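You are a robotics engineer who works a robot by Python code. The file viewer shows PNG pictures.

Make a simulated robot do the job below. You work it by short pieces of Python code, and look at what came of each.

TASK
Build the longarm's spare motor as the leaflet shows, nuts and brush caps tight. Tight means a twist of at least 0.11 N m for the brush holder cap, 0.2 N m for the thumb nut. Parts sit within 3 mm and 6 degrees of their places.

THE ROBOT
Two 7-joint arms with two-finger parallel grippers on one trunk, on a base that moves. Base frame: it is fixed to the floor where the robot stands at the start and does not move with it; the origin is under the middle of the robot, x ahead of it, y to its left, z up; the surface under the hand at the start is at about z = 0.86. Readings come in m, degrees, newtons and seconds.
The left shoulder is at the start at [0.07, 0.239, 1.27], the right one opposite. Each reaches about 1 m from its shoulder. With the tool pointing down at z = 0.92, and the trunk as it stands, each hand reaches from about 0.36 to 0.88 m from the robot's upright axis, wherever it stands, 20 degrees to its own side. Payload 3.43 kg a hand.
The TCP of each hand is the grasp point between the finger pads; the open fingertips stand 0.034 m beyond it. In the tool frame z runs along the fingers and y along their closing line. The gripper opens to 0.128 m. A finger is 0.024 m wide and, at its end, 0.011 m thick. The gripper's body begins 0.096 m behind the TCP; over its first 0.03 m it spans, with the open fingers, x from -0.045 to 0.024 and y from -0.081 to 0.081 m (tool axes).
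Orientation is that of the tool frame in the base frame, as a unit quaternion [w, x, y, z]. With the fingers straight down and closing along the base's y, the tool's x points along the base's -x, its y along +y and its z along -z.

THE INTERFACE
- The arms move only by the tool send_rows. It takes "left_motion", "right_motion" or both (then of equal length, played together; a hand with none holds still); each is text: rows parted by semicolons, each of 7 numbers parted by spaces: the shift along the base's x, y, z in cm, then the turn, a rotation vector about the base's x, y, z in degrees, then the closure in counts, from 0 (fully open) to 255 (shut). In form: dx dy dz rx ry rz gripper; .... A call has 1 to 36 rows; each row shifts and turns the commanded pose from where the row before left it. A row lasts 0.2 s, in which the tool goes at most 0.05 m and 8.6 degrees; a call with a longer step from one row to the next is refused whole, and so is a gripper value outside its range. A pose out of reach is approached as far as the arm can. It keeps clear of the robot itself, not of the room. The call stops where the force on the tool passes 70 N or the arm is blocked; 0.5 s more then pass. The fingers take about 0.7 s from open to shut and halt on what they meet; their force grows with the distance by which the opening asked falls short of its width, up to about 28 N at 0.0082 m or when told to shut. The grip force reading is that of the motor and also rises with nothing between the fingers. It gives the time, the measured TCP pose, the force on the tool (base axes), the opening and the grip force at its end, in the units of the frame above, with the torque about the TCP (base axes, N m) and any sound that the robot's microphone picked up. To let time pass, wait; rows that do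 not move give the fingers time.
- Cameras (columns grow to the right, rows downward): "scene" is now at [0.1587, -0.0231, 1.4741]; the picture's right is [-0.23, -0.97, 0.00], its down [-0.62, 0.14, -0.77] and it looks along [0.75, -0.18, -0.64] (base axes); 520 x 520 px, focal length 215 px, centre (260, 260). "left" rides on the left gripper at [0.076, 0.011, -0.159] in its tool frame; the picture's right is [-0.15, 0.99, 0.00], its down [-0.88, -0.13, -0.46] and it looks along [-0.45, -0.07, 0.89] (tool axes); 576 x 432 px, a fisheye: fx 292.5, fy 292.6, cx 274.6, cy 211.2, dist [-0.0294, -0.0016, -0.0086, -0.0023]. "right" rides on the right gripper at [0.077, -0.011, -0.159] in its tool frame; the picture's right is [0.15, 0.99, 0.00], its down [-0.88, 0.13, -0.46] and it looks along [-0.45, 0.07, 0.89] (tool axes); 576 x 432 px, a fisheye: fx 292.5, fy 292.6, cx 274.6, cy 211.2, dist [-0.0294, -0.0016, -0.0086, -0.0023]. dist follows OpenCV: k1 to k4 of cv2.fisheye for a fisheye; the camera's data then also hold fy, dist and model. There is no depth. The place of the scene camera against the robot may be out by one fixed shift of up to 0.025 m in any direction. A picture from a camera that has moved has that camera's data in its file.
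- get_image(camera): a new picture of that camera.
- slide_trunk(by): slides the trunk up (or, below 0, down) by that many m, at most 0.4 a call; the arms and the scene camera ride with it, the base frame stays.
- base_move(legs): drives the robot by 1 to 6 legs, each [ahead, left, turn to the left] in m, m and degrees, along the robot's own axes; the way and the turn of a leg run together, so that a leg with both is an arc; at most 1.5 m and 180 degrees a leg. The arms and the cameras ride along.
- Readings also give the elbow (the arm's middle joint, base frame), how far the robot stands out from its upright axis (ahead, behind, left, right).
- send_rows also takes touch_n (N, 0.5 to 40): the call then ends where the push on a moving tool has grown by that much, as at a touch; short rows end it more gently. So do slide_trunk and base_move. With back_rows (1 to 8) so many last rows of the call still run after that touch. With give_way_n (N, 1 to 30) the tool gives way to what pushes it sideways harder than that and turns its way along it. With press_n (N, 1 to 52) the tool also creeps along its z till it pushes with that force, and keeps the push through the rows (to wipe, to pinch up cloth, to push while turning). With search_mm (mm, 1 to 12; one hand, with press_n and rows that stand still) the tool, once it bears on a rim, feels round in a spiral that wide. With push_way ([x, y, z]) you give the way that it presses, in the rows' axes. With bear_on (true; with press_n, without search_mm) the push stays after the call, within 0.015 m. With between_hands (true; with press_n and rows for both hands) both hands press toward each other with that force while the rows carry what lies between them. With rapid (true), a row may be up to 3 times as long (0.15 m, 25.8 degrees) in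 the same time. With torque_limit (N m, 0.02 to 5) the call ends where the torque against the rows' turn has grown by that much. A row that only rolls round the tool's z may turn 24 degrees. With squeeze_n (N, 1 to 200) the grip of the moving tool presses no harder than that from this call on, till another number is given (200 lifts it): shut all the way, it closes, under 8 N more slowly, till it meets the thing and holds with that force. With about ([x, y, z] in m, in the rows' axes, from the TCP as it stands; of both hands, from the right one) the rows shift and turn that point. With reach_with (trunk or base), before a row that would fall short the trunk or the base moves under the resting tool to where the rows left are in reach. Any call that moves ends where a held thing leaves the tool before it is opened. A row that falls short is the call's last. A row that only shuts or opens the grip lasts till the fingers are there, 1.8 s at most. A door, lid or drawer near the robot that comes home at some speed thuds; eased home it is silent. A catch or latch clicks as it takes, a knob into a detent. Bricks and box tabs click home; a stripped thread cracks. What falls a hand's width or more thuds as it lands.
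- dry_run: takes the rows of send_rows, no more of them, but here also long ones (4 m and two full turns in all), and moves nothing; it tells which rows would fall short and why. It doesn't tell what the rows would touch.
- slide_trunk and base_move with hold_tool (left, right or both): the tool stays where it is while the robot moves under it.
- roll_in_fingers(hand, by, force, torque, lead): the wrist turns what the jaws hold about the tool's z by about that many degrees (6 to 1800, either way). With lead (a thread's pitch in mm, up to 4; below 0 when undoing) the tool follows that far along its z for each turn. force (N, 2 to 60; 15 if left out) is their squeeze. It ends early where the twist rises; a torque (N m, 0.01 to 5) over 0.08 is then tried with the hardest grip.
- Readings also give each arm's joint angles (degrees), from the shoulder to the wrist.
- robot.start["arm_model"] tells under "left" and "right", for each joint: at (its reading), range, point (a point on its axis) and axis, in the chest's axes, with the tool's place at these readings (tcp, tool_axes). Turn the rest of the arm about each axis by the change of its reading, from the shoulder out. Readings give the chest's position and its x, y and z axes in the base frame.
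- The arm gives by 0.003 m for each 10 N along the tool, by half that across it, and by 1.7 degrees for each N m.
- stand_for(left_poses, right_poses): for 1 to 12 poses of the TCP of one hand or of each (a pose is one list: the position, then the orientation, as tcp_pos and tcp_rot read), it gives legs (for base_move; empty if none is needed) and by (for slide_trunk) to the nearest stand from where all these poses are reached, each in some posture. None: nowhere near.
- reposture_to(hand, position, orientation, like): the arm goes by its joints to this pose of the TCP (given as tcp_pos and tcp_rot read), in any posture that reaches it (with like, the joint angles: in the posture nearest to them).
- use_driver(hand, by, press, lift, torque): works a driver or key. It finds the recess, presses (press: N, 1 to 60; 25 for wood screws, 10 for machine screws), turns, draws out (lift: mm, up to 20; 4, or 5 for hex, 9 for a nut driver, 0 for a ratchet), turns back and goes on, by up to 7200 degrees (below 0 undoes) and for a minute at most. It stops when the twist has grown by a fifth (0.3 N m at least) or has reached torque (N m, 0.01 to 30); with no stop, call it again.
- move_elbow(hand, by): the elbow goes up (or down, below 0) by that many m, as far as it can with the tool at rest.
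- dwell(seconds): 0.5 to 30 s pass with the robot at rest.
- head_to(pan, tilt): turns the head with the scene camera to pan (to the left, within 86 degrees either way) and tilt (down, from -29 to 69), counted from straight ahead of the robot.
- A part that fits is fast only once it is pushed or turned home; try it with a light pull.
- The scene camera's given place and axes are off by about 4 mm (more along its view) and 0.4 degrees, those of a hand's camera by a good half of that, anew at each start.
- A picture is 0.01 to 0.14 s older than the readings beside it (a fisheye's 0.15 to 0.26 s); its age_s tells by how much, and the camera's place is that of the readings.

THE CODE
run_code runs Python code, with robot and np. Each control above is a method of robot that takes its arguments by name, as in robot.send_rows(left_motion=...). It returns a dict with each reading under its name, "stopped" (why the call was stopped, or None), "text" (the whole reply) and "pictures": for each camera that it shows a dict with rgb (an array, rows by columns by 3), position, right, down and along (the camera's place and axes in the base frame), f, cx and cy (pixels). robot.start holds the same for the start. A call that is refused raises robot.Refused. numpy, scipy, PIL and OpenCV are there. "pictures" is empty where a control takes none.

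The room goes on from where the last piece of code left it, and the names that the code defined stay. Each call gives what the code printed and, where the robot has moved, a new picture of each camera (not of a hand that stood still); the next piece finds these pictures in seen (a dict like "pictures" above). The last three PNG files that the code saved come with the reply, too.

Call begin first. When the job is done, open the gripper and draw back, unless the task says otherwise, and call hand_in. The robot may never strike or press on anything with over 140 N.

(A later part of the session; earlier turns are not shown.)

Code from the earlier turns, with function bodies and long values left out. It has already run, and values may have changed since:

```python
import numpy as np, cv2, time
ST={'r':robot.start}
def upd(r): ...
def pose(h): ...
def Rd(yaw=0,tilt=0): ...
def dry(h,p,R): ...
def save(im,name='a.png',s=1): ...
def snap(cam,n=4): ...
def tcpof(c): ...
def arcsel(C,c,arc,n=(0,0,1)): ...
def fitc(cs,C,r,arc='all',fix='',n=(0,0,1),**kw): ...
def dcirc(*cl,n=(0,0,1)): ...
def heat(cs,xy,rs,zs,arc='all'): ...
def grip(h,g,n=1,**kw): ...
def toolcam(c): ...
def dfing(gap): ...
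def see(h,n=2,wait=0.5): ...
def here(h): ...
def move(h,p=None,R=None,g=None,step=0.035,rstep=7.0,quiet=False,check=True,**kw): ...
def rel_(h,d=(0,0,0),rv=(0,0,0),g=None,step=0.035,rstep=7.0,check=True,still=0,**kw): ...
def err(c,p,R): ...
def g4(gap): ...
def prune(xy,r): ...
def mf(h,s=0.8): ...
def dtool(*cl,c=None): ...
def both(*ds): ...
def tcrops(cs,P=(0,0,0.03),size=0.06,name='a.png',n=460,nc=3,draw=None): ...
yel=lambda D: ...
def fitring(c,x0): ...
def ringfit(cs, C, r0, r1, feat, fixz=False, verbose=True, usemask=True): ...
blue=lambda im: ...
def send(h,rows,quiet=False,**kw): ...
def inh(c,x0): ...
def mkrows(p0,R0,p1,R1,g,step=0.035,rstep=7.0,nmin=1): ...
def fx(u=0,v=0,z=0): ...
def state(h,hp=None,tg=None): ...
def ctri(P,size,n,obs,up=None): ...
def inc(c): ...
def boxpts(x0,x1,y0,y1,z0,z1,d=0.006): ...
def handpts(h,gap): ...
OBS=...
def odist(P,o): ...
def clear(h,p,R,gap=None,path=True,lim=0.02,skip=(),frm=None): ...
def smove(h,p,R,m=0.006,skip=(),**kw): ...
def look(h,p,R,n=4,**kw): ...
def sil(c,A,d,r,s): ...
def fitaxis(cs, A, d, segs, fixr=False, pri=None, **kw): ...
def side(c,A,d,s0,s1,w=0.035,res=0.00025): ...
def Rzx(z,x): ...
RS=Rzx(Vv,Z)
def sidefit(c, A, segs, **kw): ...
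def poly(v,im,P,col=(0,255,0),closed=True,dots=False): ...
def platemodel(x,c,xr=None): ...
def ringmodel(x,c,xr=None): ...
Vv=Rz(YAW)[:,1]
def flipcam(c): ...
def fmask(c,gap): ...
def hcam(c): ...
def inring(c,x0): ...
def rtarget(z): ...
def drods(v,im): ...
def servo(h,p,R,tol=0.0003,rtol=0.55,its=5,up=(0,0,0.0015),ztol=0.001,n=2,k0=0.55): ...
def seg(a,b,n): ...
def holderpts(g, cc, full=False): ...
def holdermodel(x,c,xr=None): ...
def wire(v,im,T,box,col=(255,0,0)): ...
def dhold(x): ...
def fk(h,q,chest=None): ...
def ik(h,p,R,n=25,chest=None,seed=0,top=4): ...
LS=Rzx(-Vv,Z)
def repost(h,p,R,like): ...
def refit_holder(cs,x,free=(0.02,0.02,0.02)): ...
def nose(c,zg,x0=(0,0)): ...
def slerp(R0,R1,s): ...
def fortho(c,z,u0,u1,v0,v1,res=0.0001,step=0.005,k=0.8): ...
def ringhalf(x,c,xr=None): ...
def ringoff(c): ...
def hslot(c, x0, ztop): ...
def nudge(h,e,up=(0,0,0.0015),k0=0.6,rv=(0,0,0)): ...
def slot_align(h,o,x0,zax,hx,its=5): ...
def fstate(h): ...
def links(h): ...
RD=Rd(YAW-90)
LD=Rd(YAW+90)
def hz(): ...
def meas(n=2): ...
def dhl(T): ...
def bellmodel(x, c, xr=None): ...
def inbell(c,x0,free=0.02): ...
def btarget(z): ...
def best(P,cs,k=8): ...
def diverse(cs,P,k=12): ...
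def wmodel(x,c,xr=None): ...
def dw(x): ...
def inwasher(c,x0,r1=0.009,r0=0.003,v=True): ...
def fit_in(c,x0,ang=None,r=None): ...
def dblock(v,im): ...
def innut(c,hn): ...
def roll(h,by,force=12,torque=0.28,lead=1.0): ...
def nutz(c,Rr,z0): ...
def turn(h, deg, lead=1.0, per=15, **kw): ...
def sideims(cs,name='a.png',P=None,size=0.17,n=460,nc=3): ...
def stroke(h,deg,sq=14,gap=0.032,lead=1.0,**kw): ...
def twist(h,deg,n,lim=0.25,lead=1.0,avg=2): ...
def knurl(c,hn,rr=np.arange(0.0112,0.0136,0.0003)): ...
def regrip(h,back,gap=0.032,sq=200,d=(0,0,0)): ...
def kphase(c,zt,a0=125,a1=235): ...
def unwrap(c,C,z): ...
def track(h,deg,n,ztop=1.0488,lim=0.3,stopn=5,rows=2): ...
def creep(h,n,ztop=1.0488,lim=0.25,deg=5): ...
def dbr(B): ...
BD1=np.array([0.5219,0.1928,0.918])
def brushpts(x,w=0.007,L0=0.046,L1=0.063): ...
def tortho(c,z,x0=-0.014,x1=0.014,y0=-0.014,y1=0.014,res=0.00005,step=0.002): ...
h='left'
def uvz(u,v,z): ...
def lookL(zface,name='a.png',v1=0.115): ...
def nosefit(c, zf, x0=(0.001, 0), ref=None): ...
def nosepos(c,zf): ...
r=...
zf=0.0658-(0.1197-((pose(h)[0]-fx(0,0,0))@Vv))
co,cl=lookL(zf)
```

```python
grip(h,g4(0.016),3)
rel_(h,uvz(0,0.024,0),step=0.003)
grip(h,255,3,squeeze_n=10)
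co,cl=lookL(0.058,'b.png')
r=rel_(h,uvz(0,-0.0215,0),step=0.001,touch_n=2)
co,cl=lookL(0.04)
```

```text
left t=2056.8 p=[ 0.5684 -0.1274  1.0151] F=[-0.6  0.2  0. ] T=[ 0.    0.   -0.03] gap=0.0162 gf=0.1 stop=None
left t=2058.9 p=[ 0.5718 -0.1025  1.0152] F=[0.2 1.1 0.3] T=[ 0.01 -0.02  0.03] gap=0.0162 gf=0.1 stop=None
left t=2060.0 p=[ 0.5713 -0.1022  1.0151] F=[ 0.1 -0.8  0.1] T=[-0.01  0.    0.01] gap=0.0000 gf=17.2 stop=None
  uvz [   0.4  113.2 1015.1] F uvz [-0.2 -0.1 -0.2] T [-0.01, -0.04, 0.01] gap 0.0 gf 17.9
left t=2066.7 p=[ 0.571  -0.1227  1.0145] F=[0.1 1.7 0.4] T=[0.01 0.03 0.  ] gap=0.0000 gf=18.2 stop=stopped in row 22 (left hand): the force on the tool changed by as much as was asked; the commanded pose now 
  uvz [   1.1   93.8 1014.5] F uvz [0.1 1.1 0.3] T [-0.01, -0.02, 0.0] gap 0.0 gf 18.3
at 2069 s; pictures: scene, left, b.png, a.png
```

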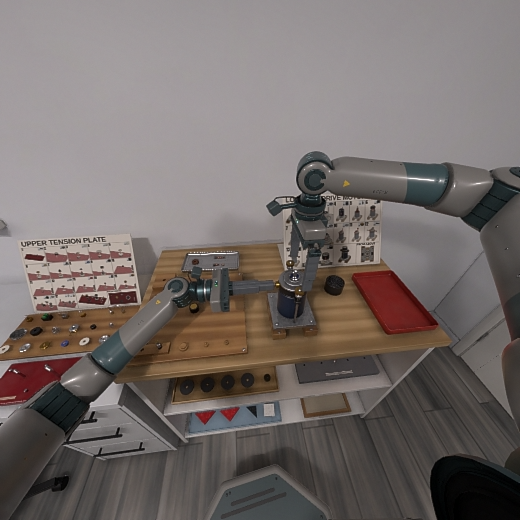

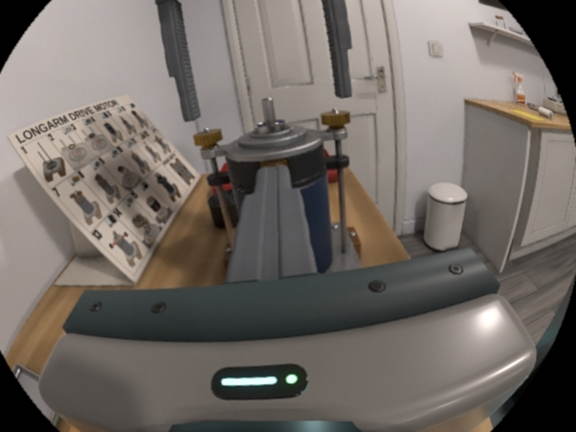

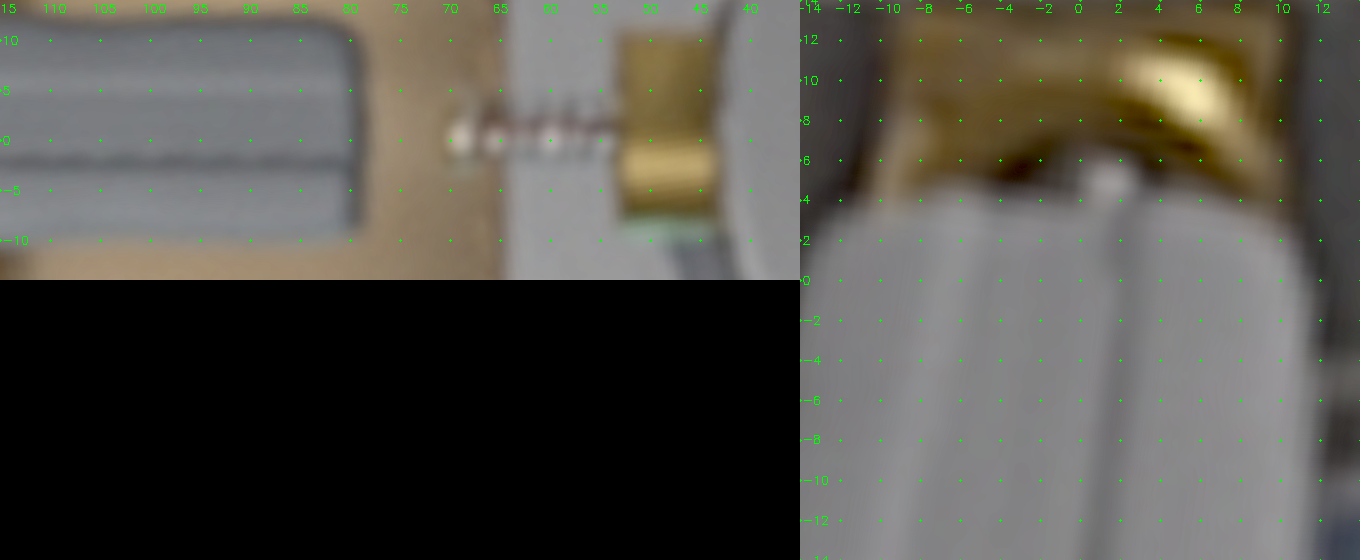

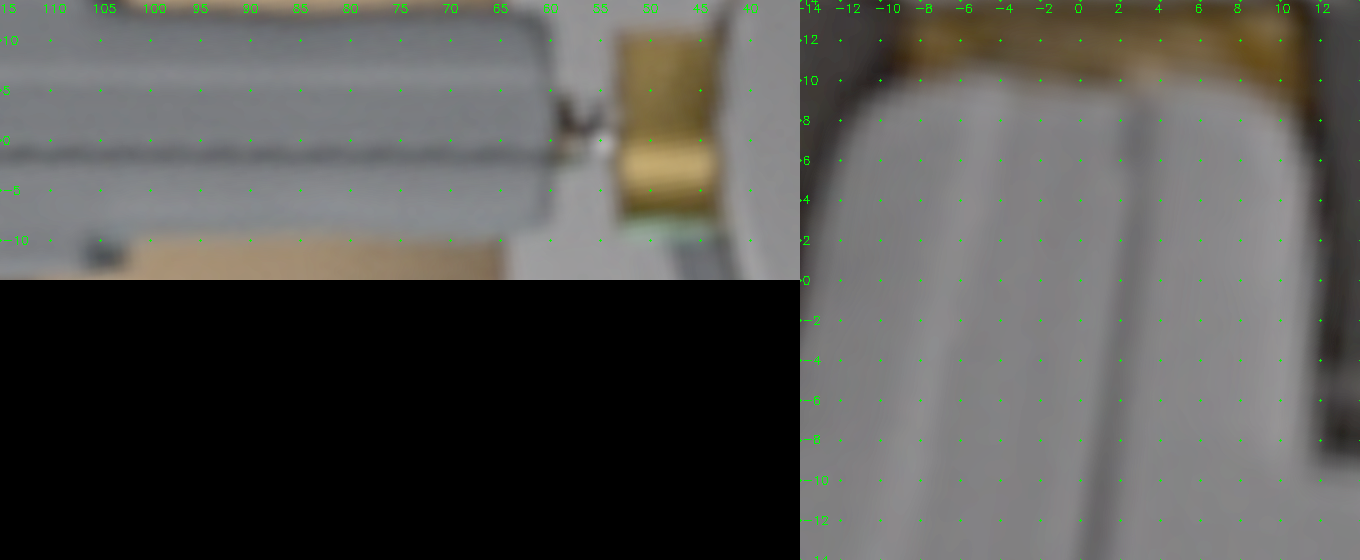

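```python
r=rel_(h,uvz(0,-0.003,0),step=0.001,touch_n=4); fstate(h)
co,cl=lookL(0.04,'b.png')
rel_(h,uvz(0,0.03,0),step=0.004)
grip(h,g4(0.03),3)
co,cl=lookL(0.069)
```

```text
left t=2069.4 p=[ 0.57   -0.1217  1.0145] F=[0.7 4.6 0.2] T=[-0.02  0.02 -0.02] gap=0.0000 gf=18.2 stop=None
  uvz [   1.6   93.6 1014.5] F uvz [-0.2  5.9  0.6] T [-0.03, 0.05, 0.01] gap 0.0 gf 17.9
  uvz [   1.6   93.6 1014.5] F uvz [0.2 6.1 0.4] T [-0.04, 0.03, -0.03] gap 0.0 gf 18.5
left t=2074.2 p=[ 0.5732 -0.0956  1.0149] F=[ 0.3  1.4 -0.1] T=[0.   0.   0.01] gap=0.0000 gf=17.8 stop=None
left t=2075.1 p=[ 0.5734 -0.0961  1.0148] F=[-1.2 -0.6  0.8] T=[-0.02  0.01 -0.01] gap=0.0301 gf=0.0 stop=None
  uvz [   1.6  119.5 1014.8] F uvz [0.1 0.5 0.1] T [0.01, 0.01, -0.01] gap 0.0301 gf 0.2
at 2077 s; pictures: scene, left, b.png, a.png
```

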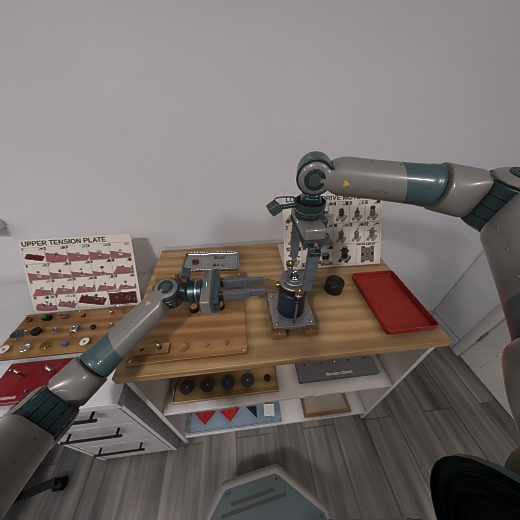

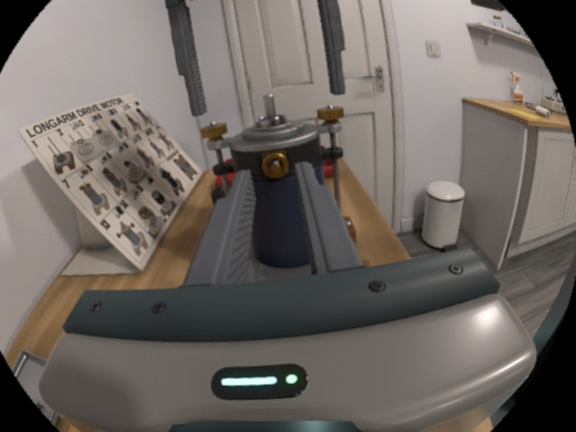

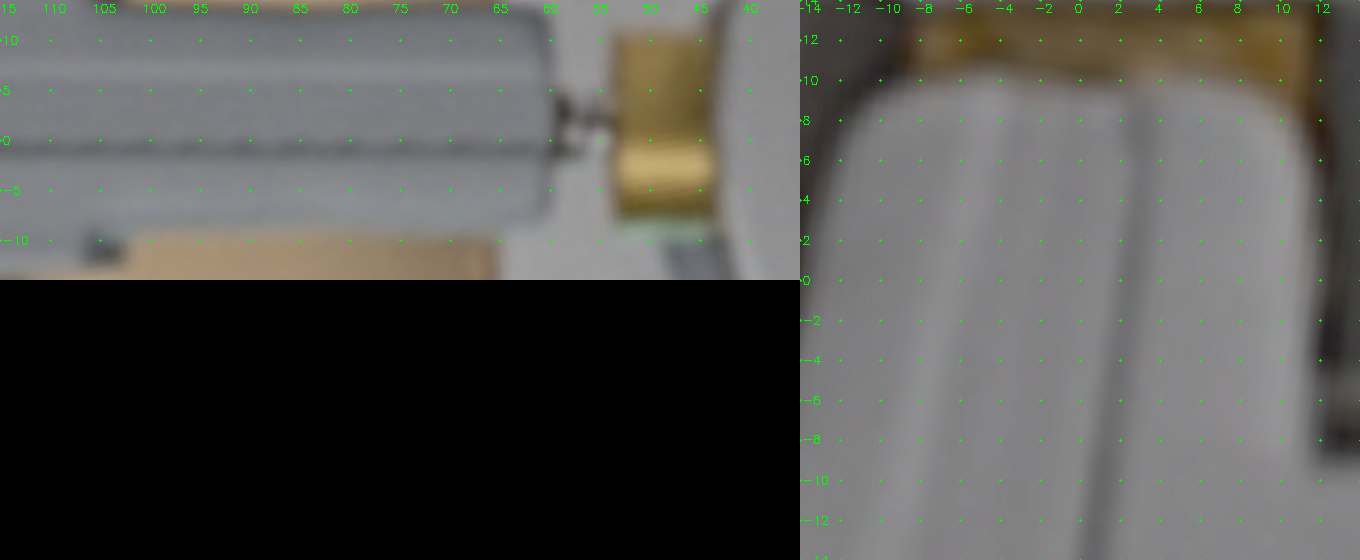

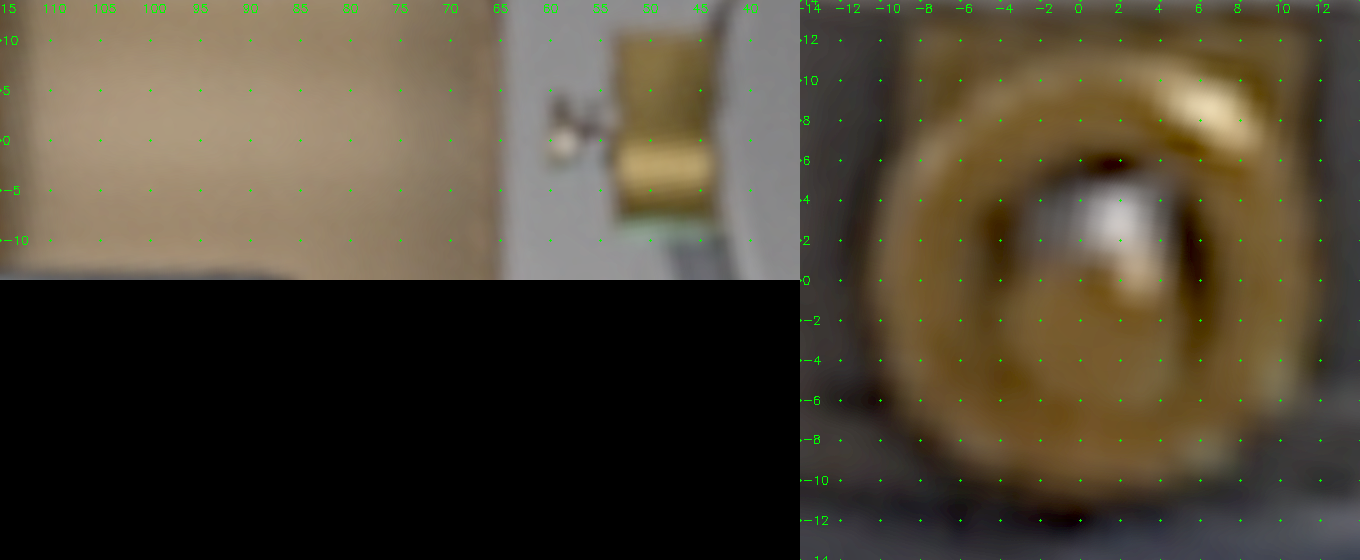

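```python
del OBS['br2']
OBS['brL']=('c',fx(0.0007,0.056,0)[:2],0.005,1.01,1.02)
smove('left',fx(0,0.17,1.0148),LS,step=0.012)
smove('left',fx(0,0.19,1.12),LS,step=0.02)
smove('left',fx(0,0.25,1.14),Rd(83))
smove('left',np.array([0.52,0.52,1.16]),Rd(83))
h='right'
smove(h,fx(0,-0.012,1.14),RD,step=0.015,g=g4(0.02))
smove(h,np.array([0.55,0.02,1.13]),RD)
dry(h,np.array([BD1[0],BD1[1],1.03]),RD); dry(h,np.array([BD1[0],BD1[1],0.935]),RD)
print(ST['r']['right_joint angles'],links(h))
```

```text
left t=2078.8 p=[ 0.5781 -0.0445  1.015 ] F=[ 0.4 -0.4  1. ] T=[ 0.   -0.02 -0.05] gap=0.0301 gf=0.0 stop=None
left t=2080.9 p=[ 0.5806 -0.0255  1.1208] F=[-0.5  0.  -0.4] T=[ 0.01 -0.02 -0.01] gap=0.0301 gf=0.1 stop=None
left t=2084.4 p=[0.5868 0.0323 1.1394] F=[-0.2  0.1  1.1] T=[0.   0.   0.02] gap=0.0301 gf=0.0 stop=None
left t=2089.1 p=[0.5216 0.5201 1.1628] F=[-0.8  0.4 -0.4] T=[ 0.02 -0.04 -0.03] gap=0.0301 gf=0.1 stop=None
right t=2091.2 p=[ 0.5557 -0.2281  1.1384] F=[0.7 0.2 0.2] T=[-0.03 -0.01 -0.03] gap=0.0775 gf=0.0 stop=None
right t=2095.2 p=[0.5506 0.0215 1.1299] F=[-0.4 -0.3  0. ] T=[-0.01  0.    0.01] gap=0.0199 gf=0.0 stop=None
every row is in reach
every row is in reach
[99.6, 14.4, -87.5, 99.5, -80.2, 93.1, 2.6] ({}, array([ 0.49, -0.31,  1.35]))
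at 2095 s; pictures: scene, right, left
```

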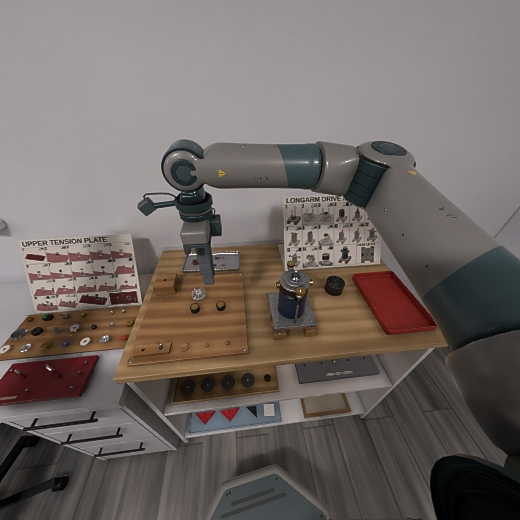

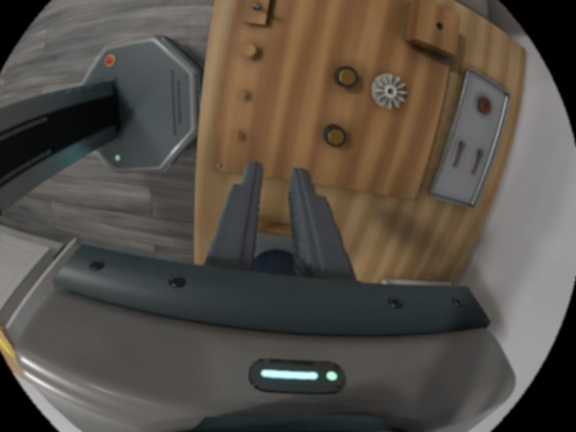

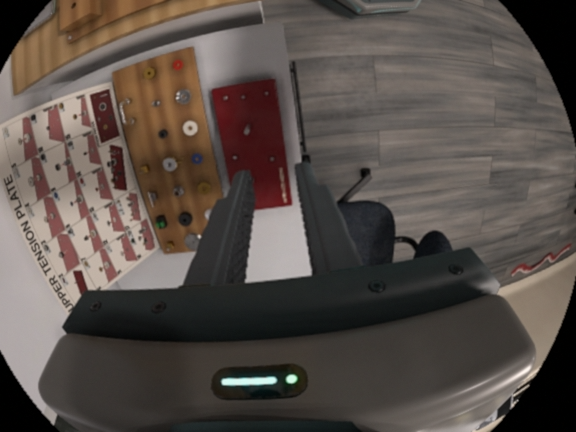

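```python
smove(h,np.array([BD1[0],BD1[1],1.06]),RD,step=0.025); print(ST['r']['right_joint angles'],links(h),ST['r']['right_elbow'])
smove(h,np.array([BD1[0],BD1[1],0.99]),RD,step=0.012); print(ST['r']['right_joint angles'],links(h),ST['r']['right_elbow'])
c0=see(h,4); print(c0['nloc'])
tcrops([c0],P=(0,0,0.06),size=0.08,n=600,draw=dfing(ST['r']['right_finger_gap']))
```

```text
right t=2097.6 p=[0.5194 0.1913 1.0623] F=[0.8 0.2 0.1] T=[0.03 0.   0.  ] gap=0.0199 gf=0.0 stop=None
[95.2, -7.8, -91.7, 83.3, -84.8, 88.0, 8.0] ({}, array([ 0.49, -0.15,  1.31])) [0.4894, -0.15, 1.3105]
right t=2099.8 p=[0.5227 0.1926 0.9891] F=[-1.   0.1 -0.3] T=[-0.02  0.    0.03] gap=0.0199 gf=0.0 stop=None
[89.6, -8.4, -96.3, 82.1, -89.7, 83.6, 7.6] ({}, array([ 0.49, -0.14,  1.26])) [0.4891, -0.1484, 1.2658]
29
at 2100 s; pictures: scene, right, a.png
```

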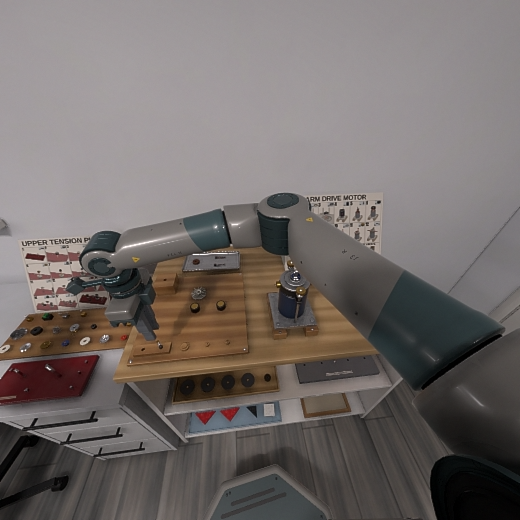

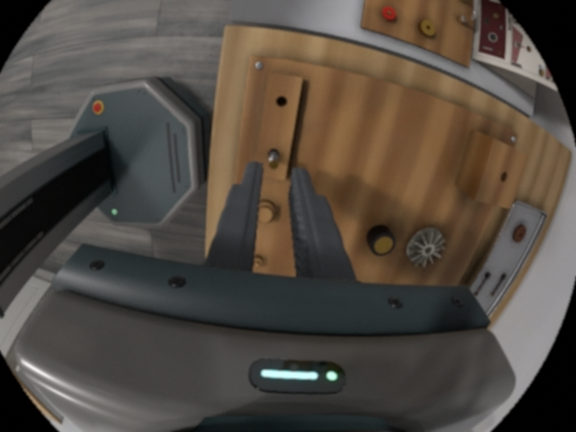

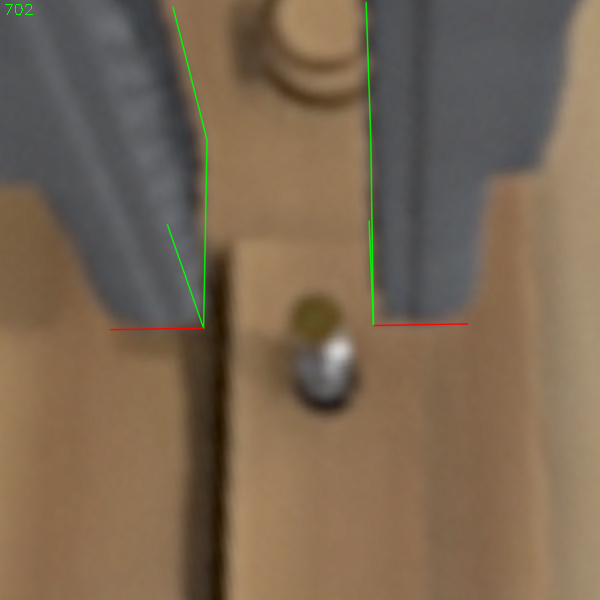

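```python
move(h,np.array([BD1[0],BD1[1],0.958]),RD,step=0.008); 
c=see(h,4); p,R=tcpof(c); print(c['nloc'],p,pose(h)[0],err(c,p,RD)[1])
a=fit_in(c,np.r_[R.T@(BD1-p),0.0038]); print(p+R@a[:3])
r=move(h,np.array([BD1[0],BD1[1],0.9355]),RD,step=0.003,touch_n=3)
c1=see(h,4); p,R=tcpof(c1); print(c1['nloc'],p,pose(h)[0],err(c1,p,RD)[1],ST['r']['right_elbow'])
b=fit_in(c1,np.r_[R.T@(BD1-p),0.0038]); print(p+R@b[:3])
tcrops([c,c1],P=(0,0,0.035),size=0.05,n=600,draw=both(dfing(ST['r']['right_finger_gap']),dcirc(a,b)))
```

```text
right t=2101.9 p=[0.5221 0.193  0.9578] F=[-0.1 -0.9  0.1] T=[-0.01  0.02 -0.02] gap=0.0199 gf=0.0 stop=None
19 [0.5215 0.193  0.9576] [0.5219 0.1932 0.9576] [-0.0527 -0.039  -0.4055]
fit [-0.45 -0.06 39.58  3.14] n 48 / 48 med 0.17
[0.5214 0.1926 0.918 ]
right t=2104.8 p=[0.5227 0.192  0.9369] F=[-0.8 -0.7 -0.6] T=[ 0.03 -0.01 -0.01] gap=0.0199 gf=0.0 stop=None
11 [0.5223 0.1925 0.936 ] [0.5227 0.1921 0.9367] [-0.0351 -0.0699  0.0946] [0.4901, -0.1426, 1.2315]
fit [-0.31 -0.42 17.98  3.37] n 48 / 48 med 0.27
[0.5218 0.1922 0.918 ]
at 2105 s; pictures: scene, right, a.png
```

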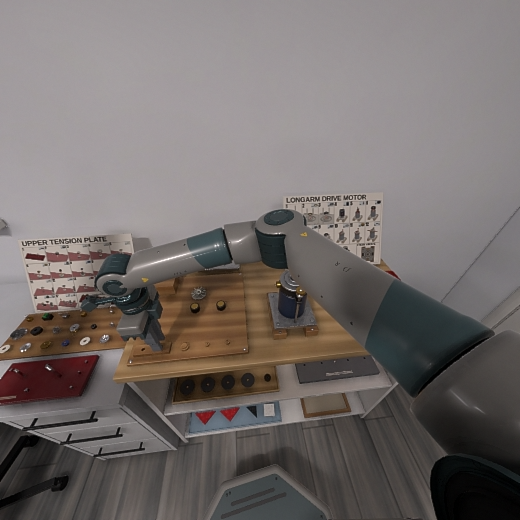

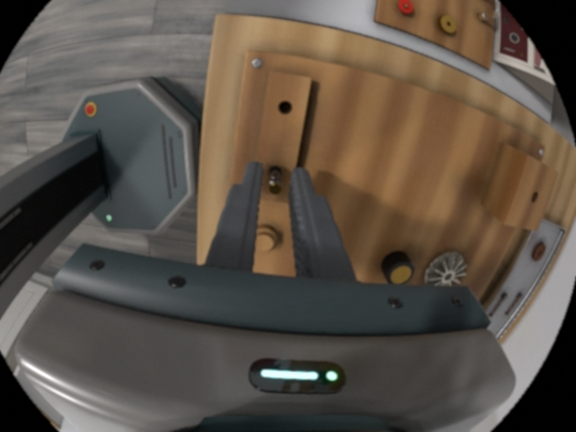

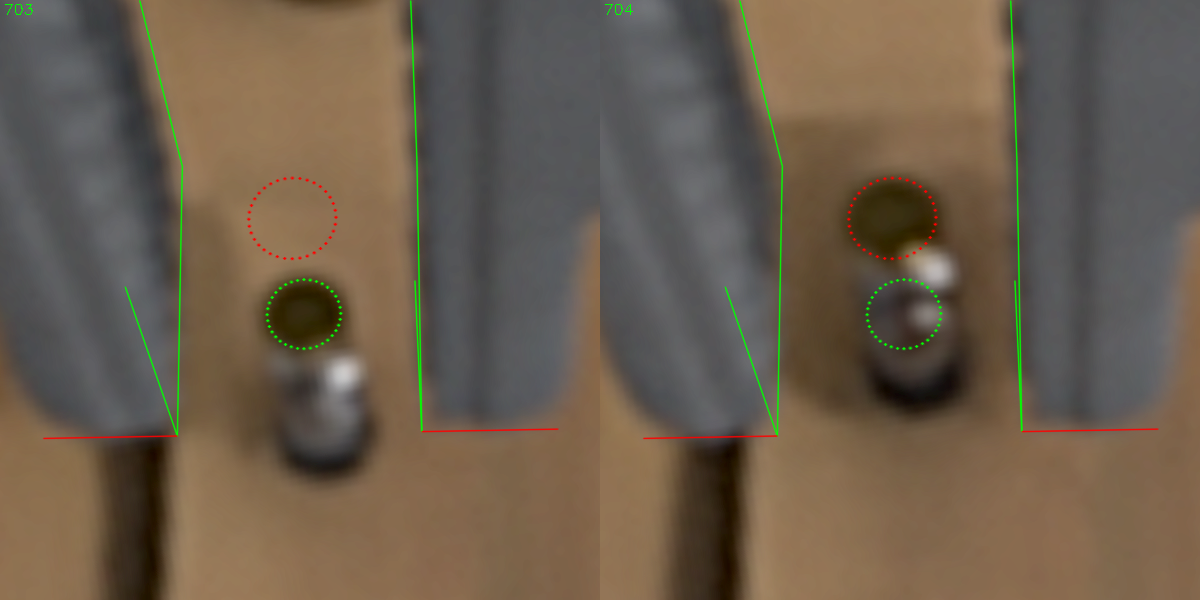

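```python
grip(h,g4(0.013),2)
grip(h,255,2,squeeze_n=8)
c1=state(h)
r=rel_(h,(0,0,0.008),step=0.002,touch_n=4)
r=rel_(h,(0,0,0.016),step=0.002,touch_n=4)
c2=state(h)
rel_(h,(0,0,0.03),step=0.008)
del OBS['br1']
smove(h,np.array([0.58,0.13,0.99]),RD,step=0.012)
c5=see(h,10)
tcrops([c1,c2,c5],P=(0,0,0.04),size=0.05,n=460)
save(tortho(c5,0.0635),'b.png')
```

```text
right t=2105.8 p=[0.5226 0.1924 0.9366] F=[ 0.2  0.4 -0.3] T=[ 0.   -0.02  0.  ] gap=0.0148 gf=0.1 stop=None
right t=2106.8 p=[0.5222 0.1922 0.9366] F=[-0.2 -0.2  0.7] T=[0.01 0.   0.  ] gap=0.0066 gf=20.4 stop=None
state 705 p=[521.73 192.6  935.69] rd=[522.2 192.2 936.6] F=[-0.2 -0.3  0.3] T=[-0.03, 0.02, 0.04] gap=0.0066
right t=2108.8 p=[0.5217 0.1919 0.9429] F=[-0.1  0.   0.4] T=[-0.01  0.   -0.01] gap=0.0066 gf=20.7 stop=None
right t=2110.9 p=[0.5222 0.193  0.9596] F=[ 0.2 -0.9  0.5] T=[-0.01  0.01  0.02] gap=0.0066 gf=21.3 stop=None
state 706 p=[522.17 192.94 959.74] rd=[522.3 193.  959.8] F=[ 0.   0.3 -0.3] T=[0.02, -0.02, 0.01] gap=0.0066
right t=2112.9 p=[0.5226 0.1948 0.99  ] F=[ 0.1 -0.4 -0.7] T=[-0.02  0.08  0.01] gap=0.0066 gf=20.8 stop=None
right t=2115.4 p=[0.5793 0.128  0.9908] F=[-0.2 -1.2  0.3] T=[-0.03  0.02 -0.02] gap=0.0066 gf=21.4 stop=None
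at 2116 s; pictures: scene, right, a.png, b.png
```

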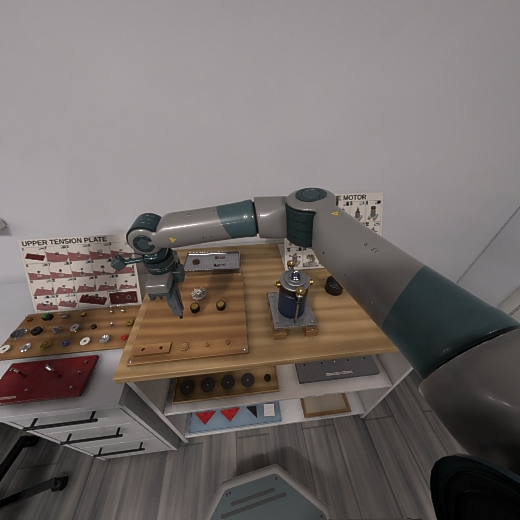

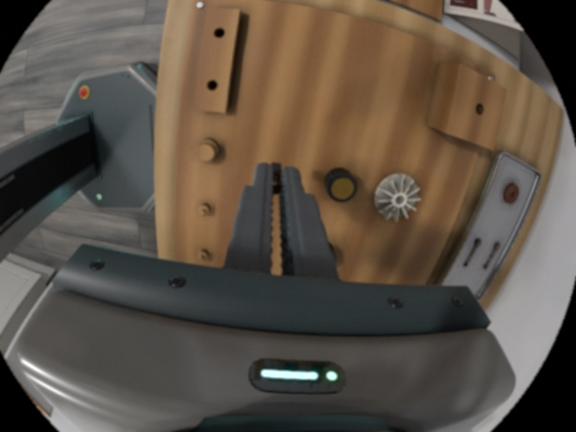

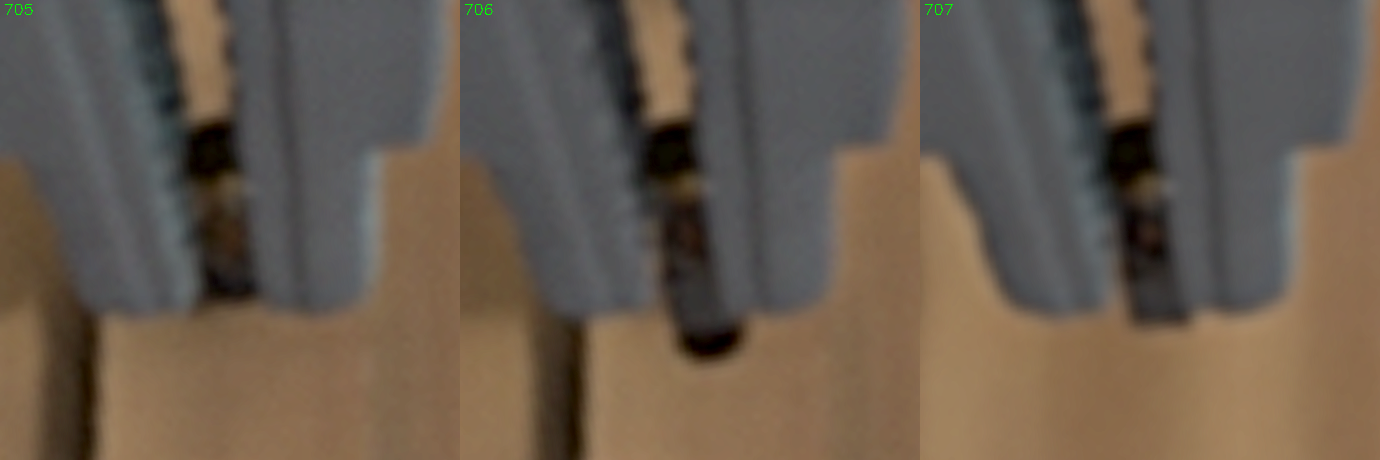

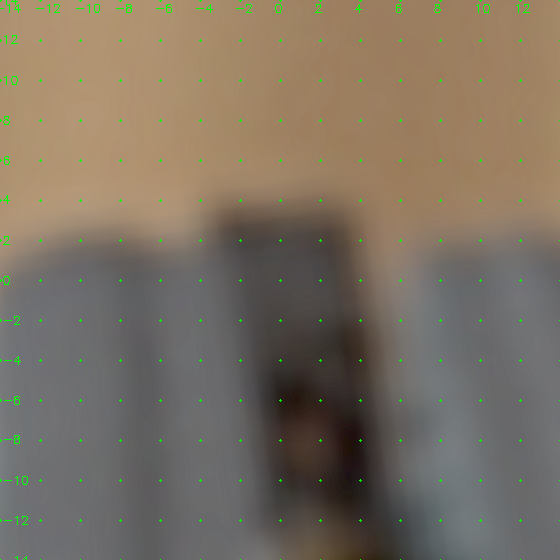

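```python
smove(h,np.array([0.58,0.08,1.15]),RD,step=0.014)
smove(h,fx(0,-0.17,1.15),RD,step=0.016)
c6=snap(h,3)
smove(h,fx(0,-0.17,1.10),RS,step=0.012,rstep=5)
smove(h,fx(0,-0.15,1.0155),RS,step=0.012)
print(ST['r']['right_joint angles'],links('right'))
smove('left',fx(0,0.12,1.15),LD,g=0)
smove('left',fx(0,0.012,1.14),LD)
smove('left',fx(0,0.012,1.095),LD,step=0.012)
def lookR(zface,name='a.png',v1=0.115):
    upd(robot.dwell(seconds=0.5)); co=see('left',4,0.5); cl=snap('right',6); fstate('right')
    a=fortho(co,1.015,-0.014,0.014,-v1,-0.035,res=0.0001); b=tortho(cl,zface)
    a=cv2.copyMakeBorder(a,0,b.shape[0]-a.shape[0],0,0,cv2.BORDER_CONSTANT); save(np.hstack([a,b]),name); return co,cl
co,cr0=lookR(0.15-0.0535,v1=0.125); print(co['nloc'])
tcrops([c5,c6,cr0],P=(0,0,0.04),size=0.05,n=460,name='b.png')
```

```text
right t=2119.1 p=[0.5802 0.0808 1.1501] F=[-0.4  0.7 -0.7] T=[-0.03  0.    0.02] gap=0.0066 gf=20.8 stop=None
right t=2125.9 p=[ 0.5359 -0.3855  1.1502] F=[-0.3  0.1  0. ] T=[0.01 0.02 0.01] gap=0.0066 gf=20.5 stop=None
right t=2131.2 p=[ 0.5358 -0.3836  1.0999] F=[-0.5 -0.4 -0.3] T=[-0.01  0.03  0.02] gap=0.0066 gf=20.5 stop=None
right t=2133.7 p=[ 0.5383 -0.3629  1.0152] F=[-0.1  0.5 -0.3] T=[0.02 0.   0.04] gap=0.0066 gf=20.6 stop=None
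[54.0, 71.1, -82.1, 83.3, 1.3, 71.8, -119.0] ({}, array([ 0.21, -0.64,  1.17]))
left t=2139.0 p=[ 0.5725 -0.0948  1.149 ] F=[-0.6  0.2 -0.1] T=[ 0.   -0.04  0.  ] gap=0.1274 gf=0.1 stop=None
left t=2140.7 p=[ 0.5587 -0.2013  1.1399] F=[0.3 0.4 0.2] T=[0.05 0.   0.01] gap=0.1274 gf=0.1 stop=None
left t=2142.3 p=[ 0.5594 -0.2019  1.0954] F=[ 0.1 -0.4 -0.1] T=[ 0.02  0.01 -0.03] gap=0.1274 gf=0.0 stop=None
  uvz [  -0.3 -149.3 1015.2] F uvz [ 0.2  0.  -0.2] T [-0.03, 0.01, -0.02] gap 0.0066 gf 20.1
235
at 2144 s; pictures: scene, right, left, a.png, b.png
```

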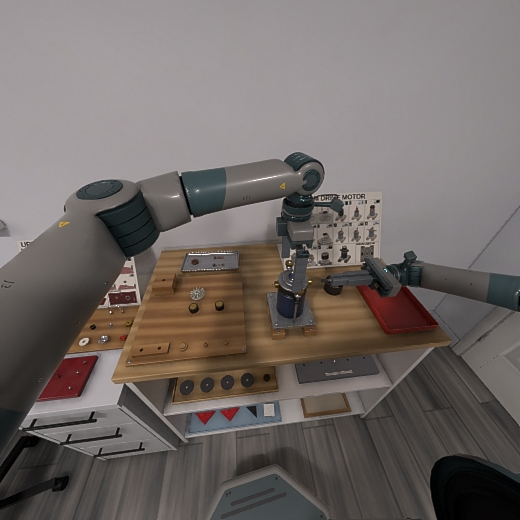

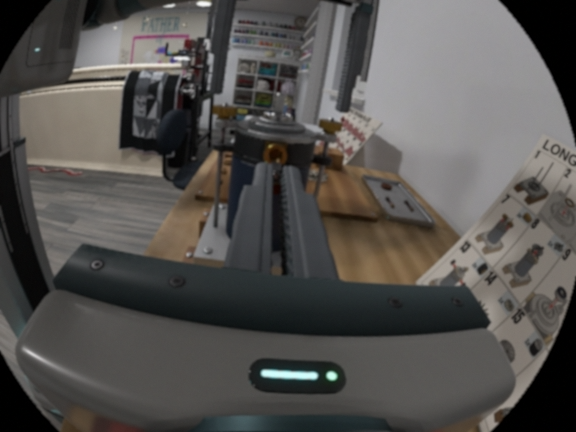

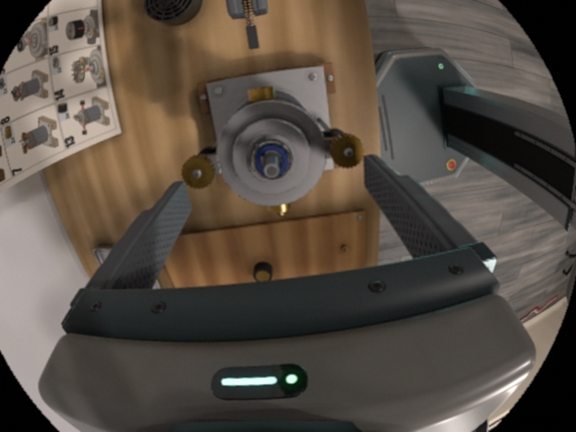

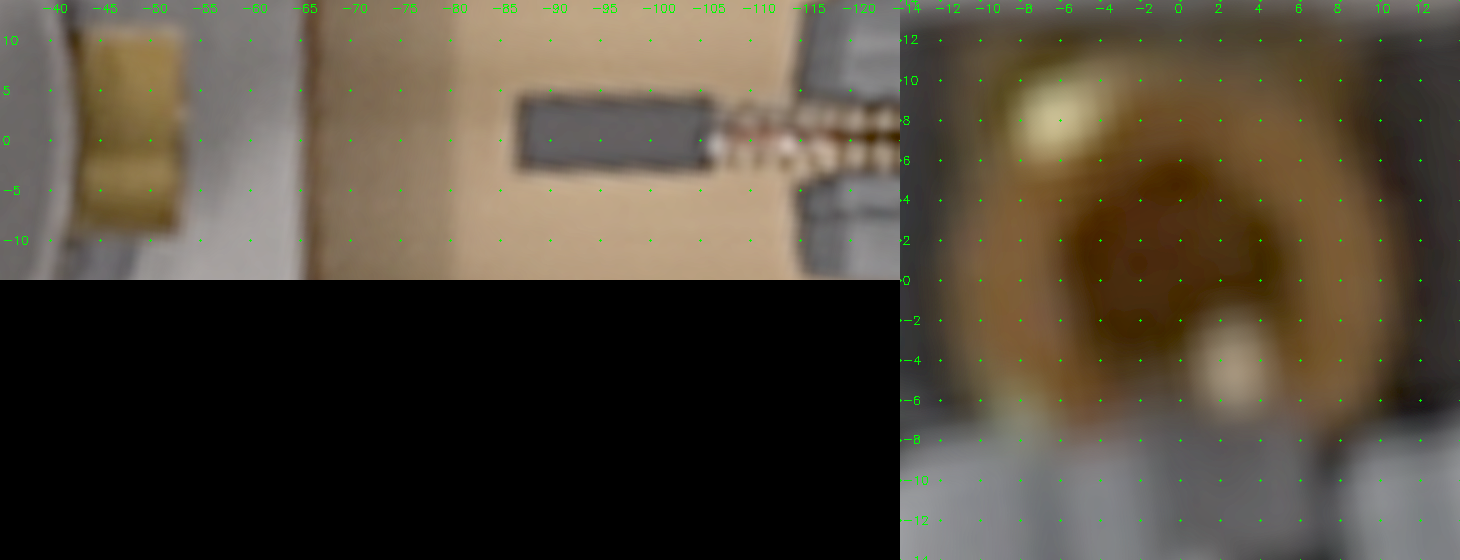

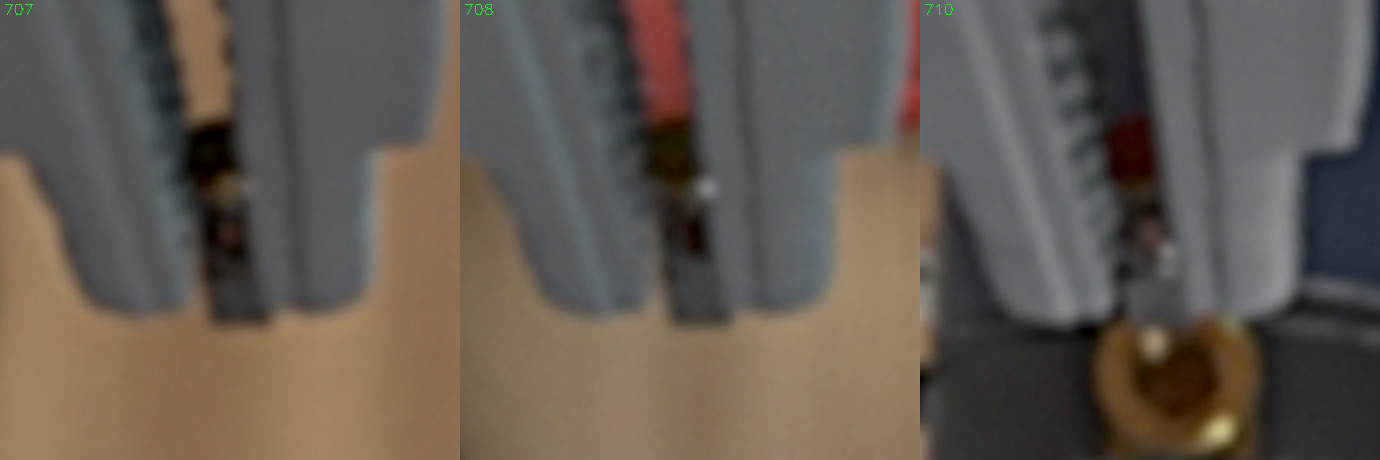

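```python
h='right'
rel_(h,uvz(0,0.024,0),step=0.004,touch_n=3)
rel_(h,uvz(0,0.006,0),step=0.001,touch_n=2)
v=-((pose(h)[0]-fx(0,0,0))@Vv)
co,cr1=lookR(v-0.0535)
def mknosepos(cref,zref,x0,y0):
    T=nosefit(cref,zref)[55:135,35:285]
    def f(c,zf):
        I=nosefit(c,zf); m=cv2.matchTemplate(cv2.GaussianBlur(I,(0,0),3),cv2.GaussianBlur(T,(0,0),3),cv2.TM_CCOEFF_NORMED); k=np.unravel_index(np.argmax(m),m.shape)
        return np.round([x0-(k[0]-55)*0.1,y0+(k[1]-35)*0.1,m.max()],2)
    return f
npR=mknosepos(cr0,0.0962,0.2,-0.4); print(v,npR(cr1,v-0.0535))
```

```text
right t=2146.6 p=[ 0.5416 -0.3376  1.0163] F=[0.5 0.9 0.2] T=[ 0.02  0.   -0.02] gap=0.0066 gf=20.6 stop=None
right t=2148.1 p=[ 0.5422 -0.3336  1.0157] F=[ 0.7  0.3 -0.2] T=[0.02 0.   0.  ] gap=0.0066 gf=20.6 stop=None
  uvz [  -0.5 -120.2 1015.7] F uvz [ 0.  -0.4 -0.3] T [-0.01, -0.01, 0.04] gap 0.0066 gf 20.7
0.12004028681155868 [0.6  0.5  0.93]
at 2150 s; pictures: scene, right, a.png
```

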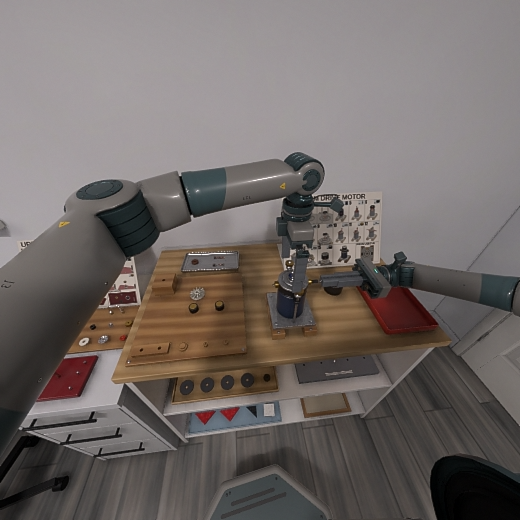

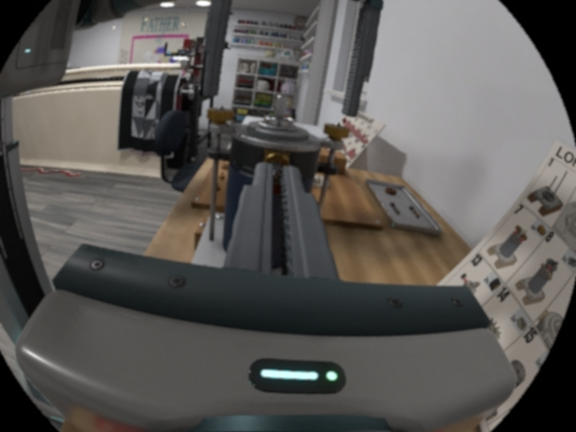

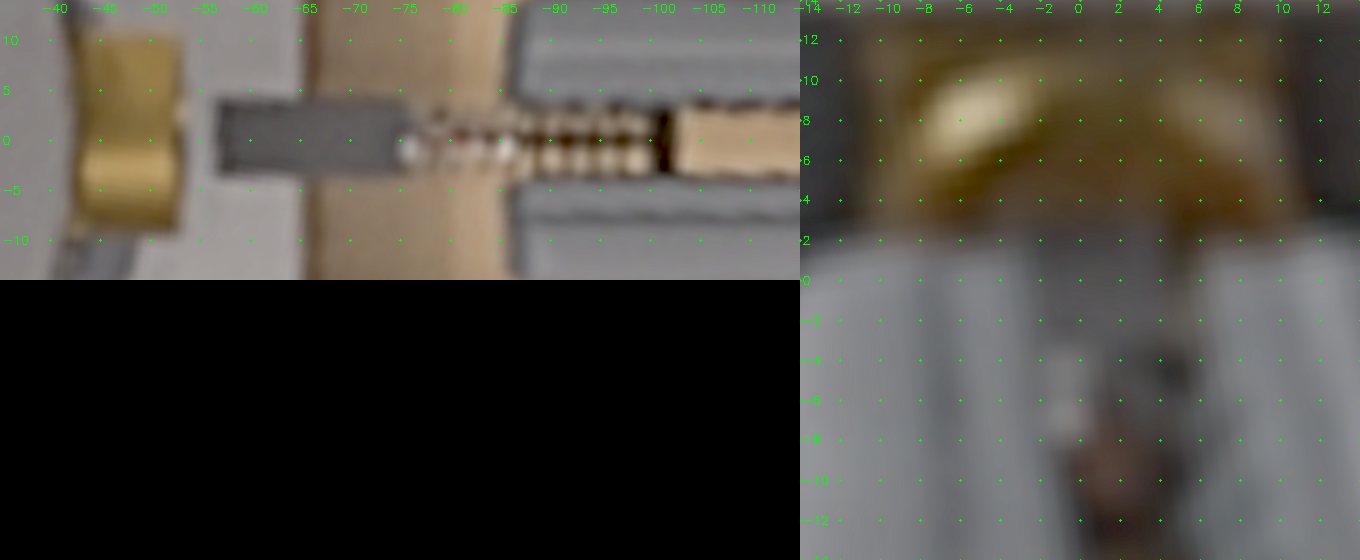

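```python
r=rel_(h,uvz(0.0002,0.002,0.0002),step=0.001,touch_n=2)
if not r['stopped']: r=rel_(h,uvz(0,0.011,0),step=0.001,touch_n=2)
v=-((pose(h)[0]-fx(0,0,0))@Vv)
co,cr1=lookR(v-0.0535); print(v,npR(cr1,v-0.0535))
```

```text
right t=2150.9 p=[ 0.5418 -0.331   1.0153] F=[ 0.   0.3 -0.4] T=[-0.01 -0.03 -0.01] gap=0.0066 gf=20.8 stop=None
right t=2153.3 p=[ 0.5417 -0.3216  1.0162] F=[-0.1  0.2 -0.3] T=[-0.06  0.01  0.02] gap=0.0066 gf=20.6 stop=None
  uvz [  -2.3 -107.9 1016.2] F uvz [-0.1 -0.  -0.4] T [0.0, 0.01, 0.05] gap 0.0066 gf 20.7
0.10819066766356537 [0.3  0.4  0.93]
at 2155 s; pictures: scene, right, a.png
```

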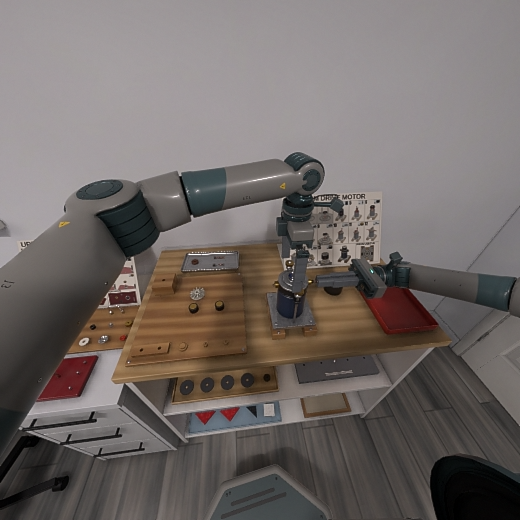

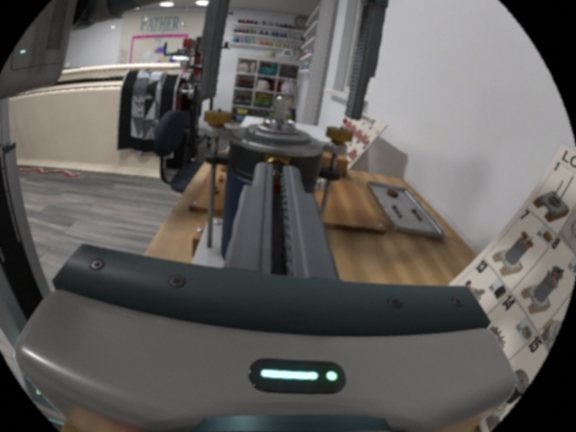

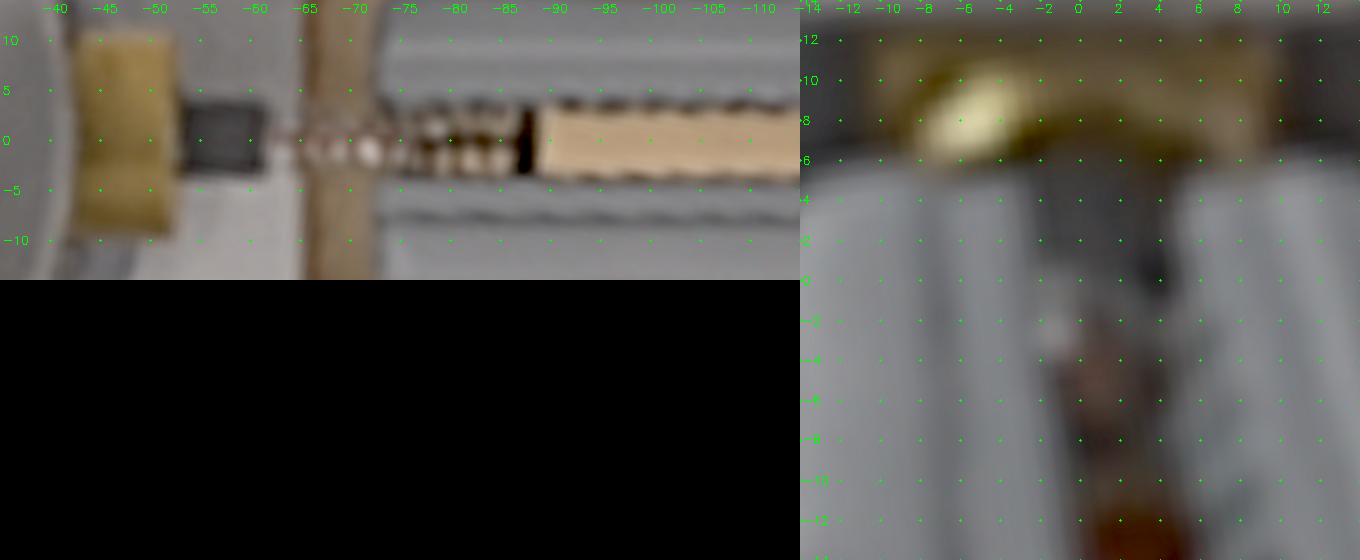

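```python
r=rel_(h,uvz(0.0003,0.002,0),step=0.001,touch_n=2.5)
if not r['stopped']: r=rel_(h,uvz(0,0.016,0),step=0.001,touch_n=2.5)
v=-((pose(h)[0]-fx(0,0,0))@Vv)
co,cr1=lookR(v-0.0535)
```

```text
right t=2156.1 p=[ 0.5434 -0.3178  1.0163] F=[ 0.4  1.2 -0.9] T=[-0.05  0.01 -0.01] gap=0.0066 gf=20.5 stop=None
right t=2159.7 p=[ 0.5469 -0.302   1.0161] F=[ 0.2 -0.2 -0.5] T=[0.01 0.02 0.  ] gap=0.0066 gf=20.7 stop=None
  uvz [   0.6  -88.  1015.8] F uvz [ 0.1 -0.4 -0.9] T [-0.02, 0.02, 0.0] gap 0.0066 gf 20.7
at 2162 s; pictures: scene, right, a.png
```

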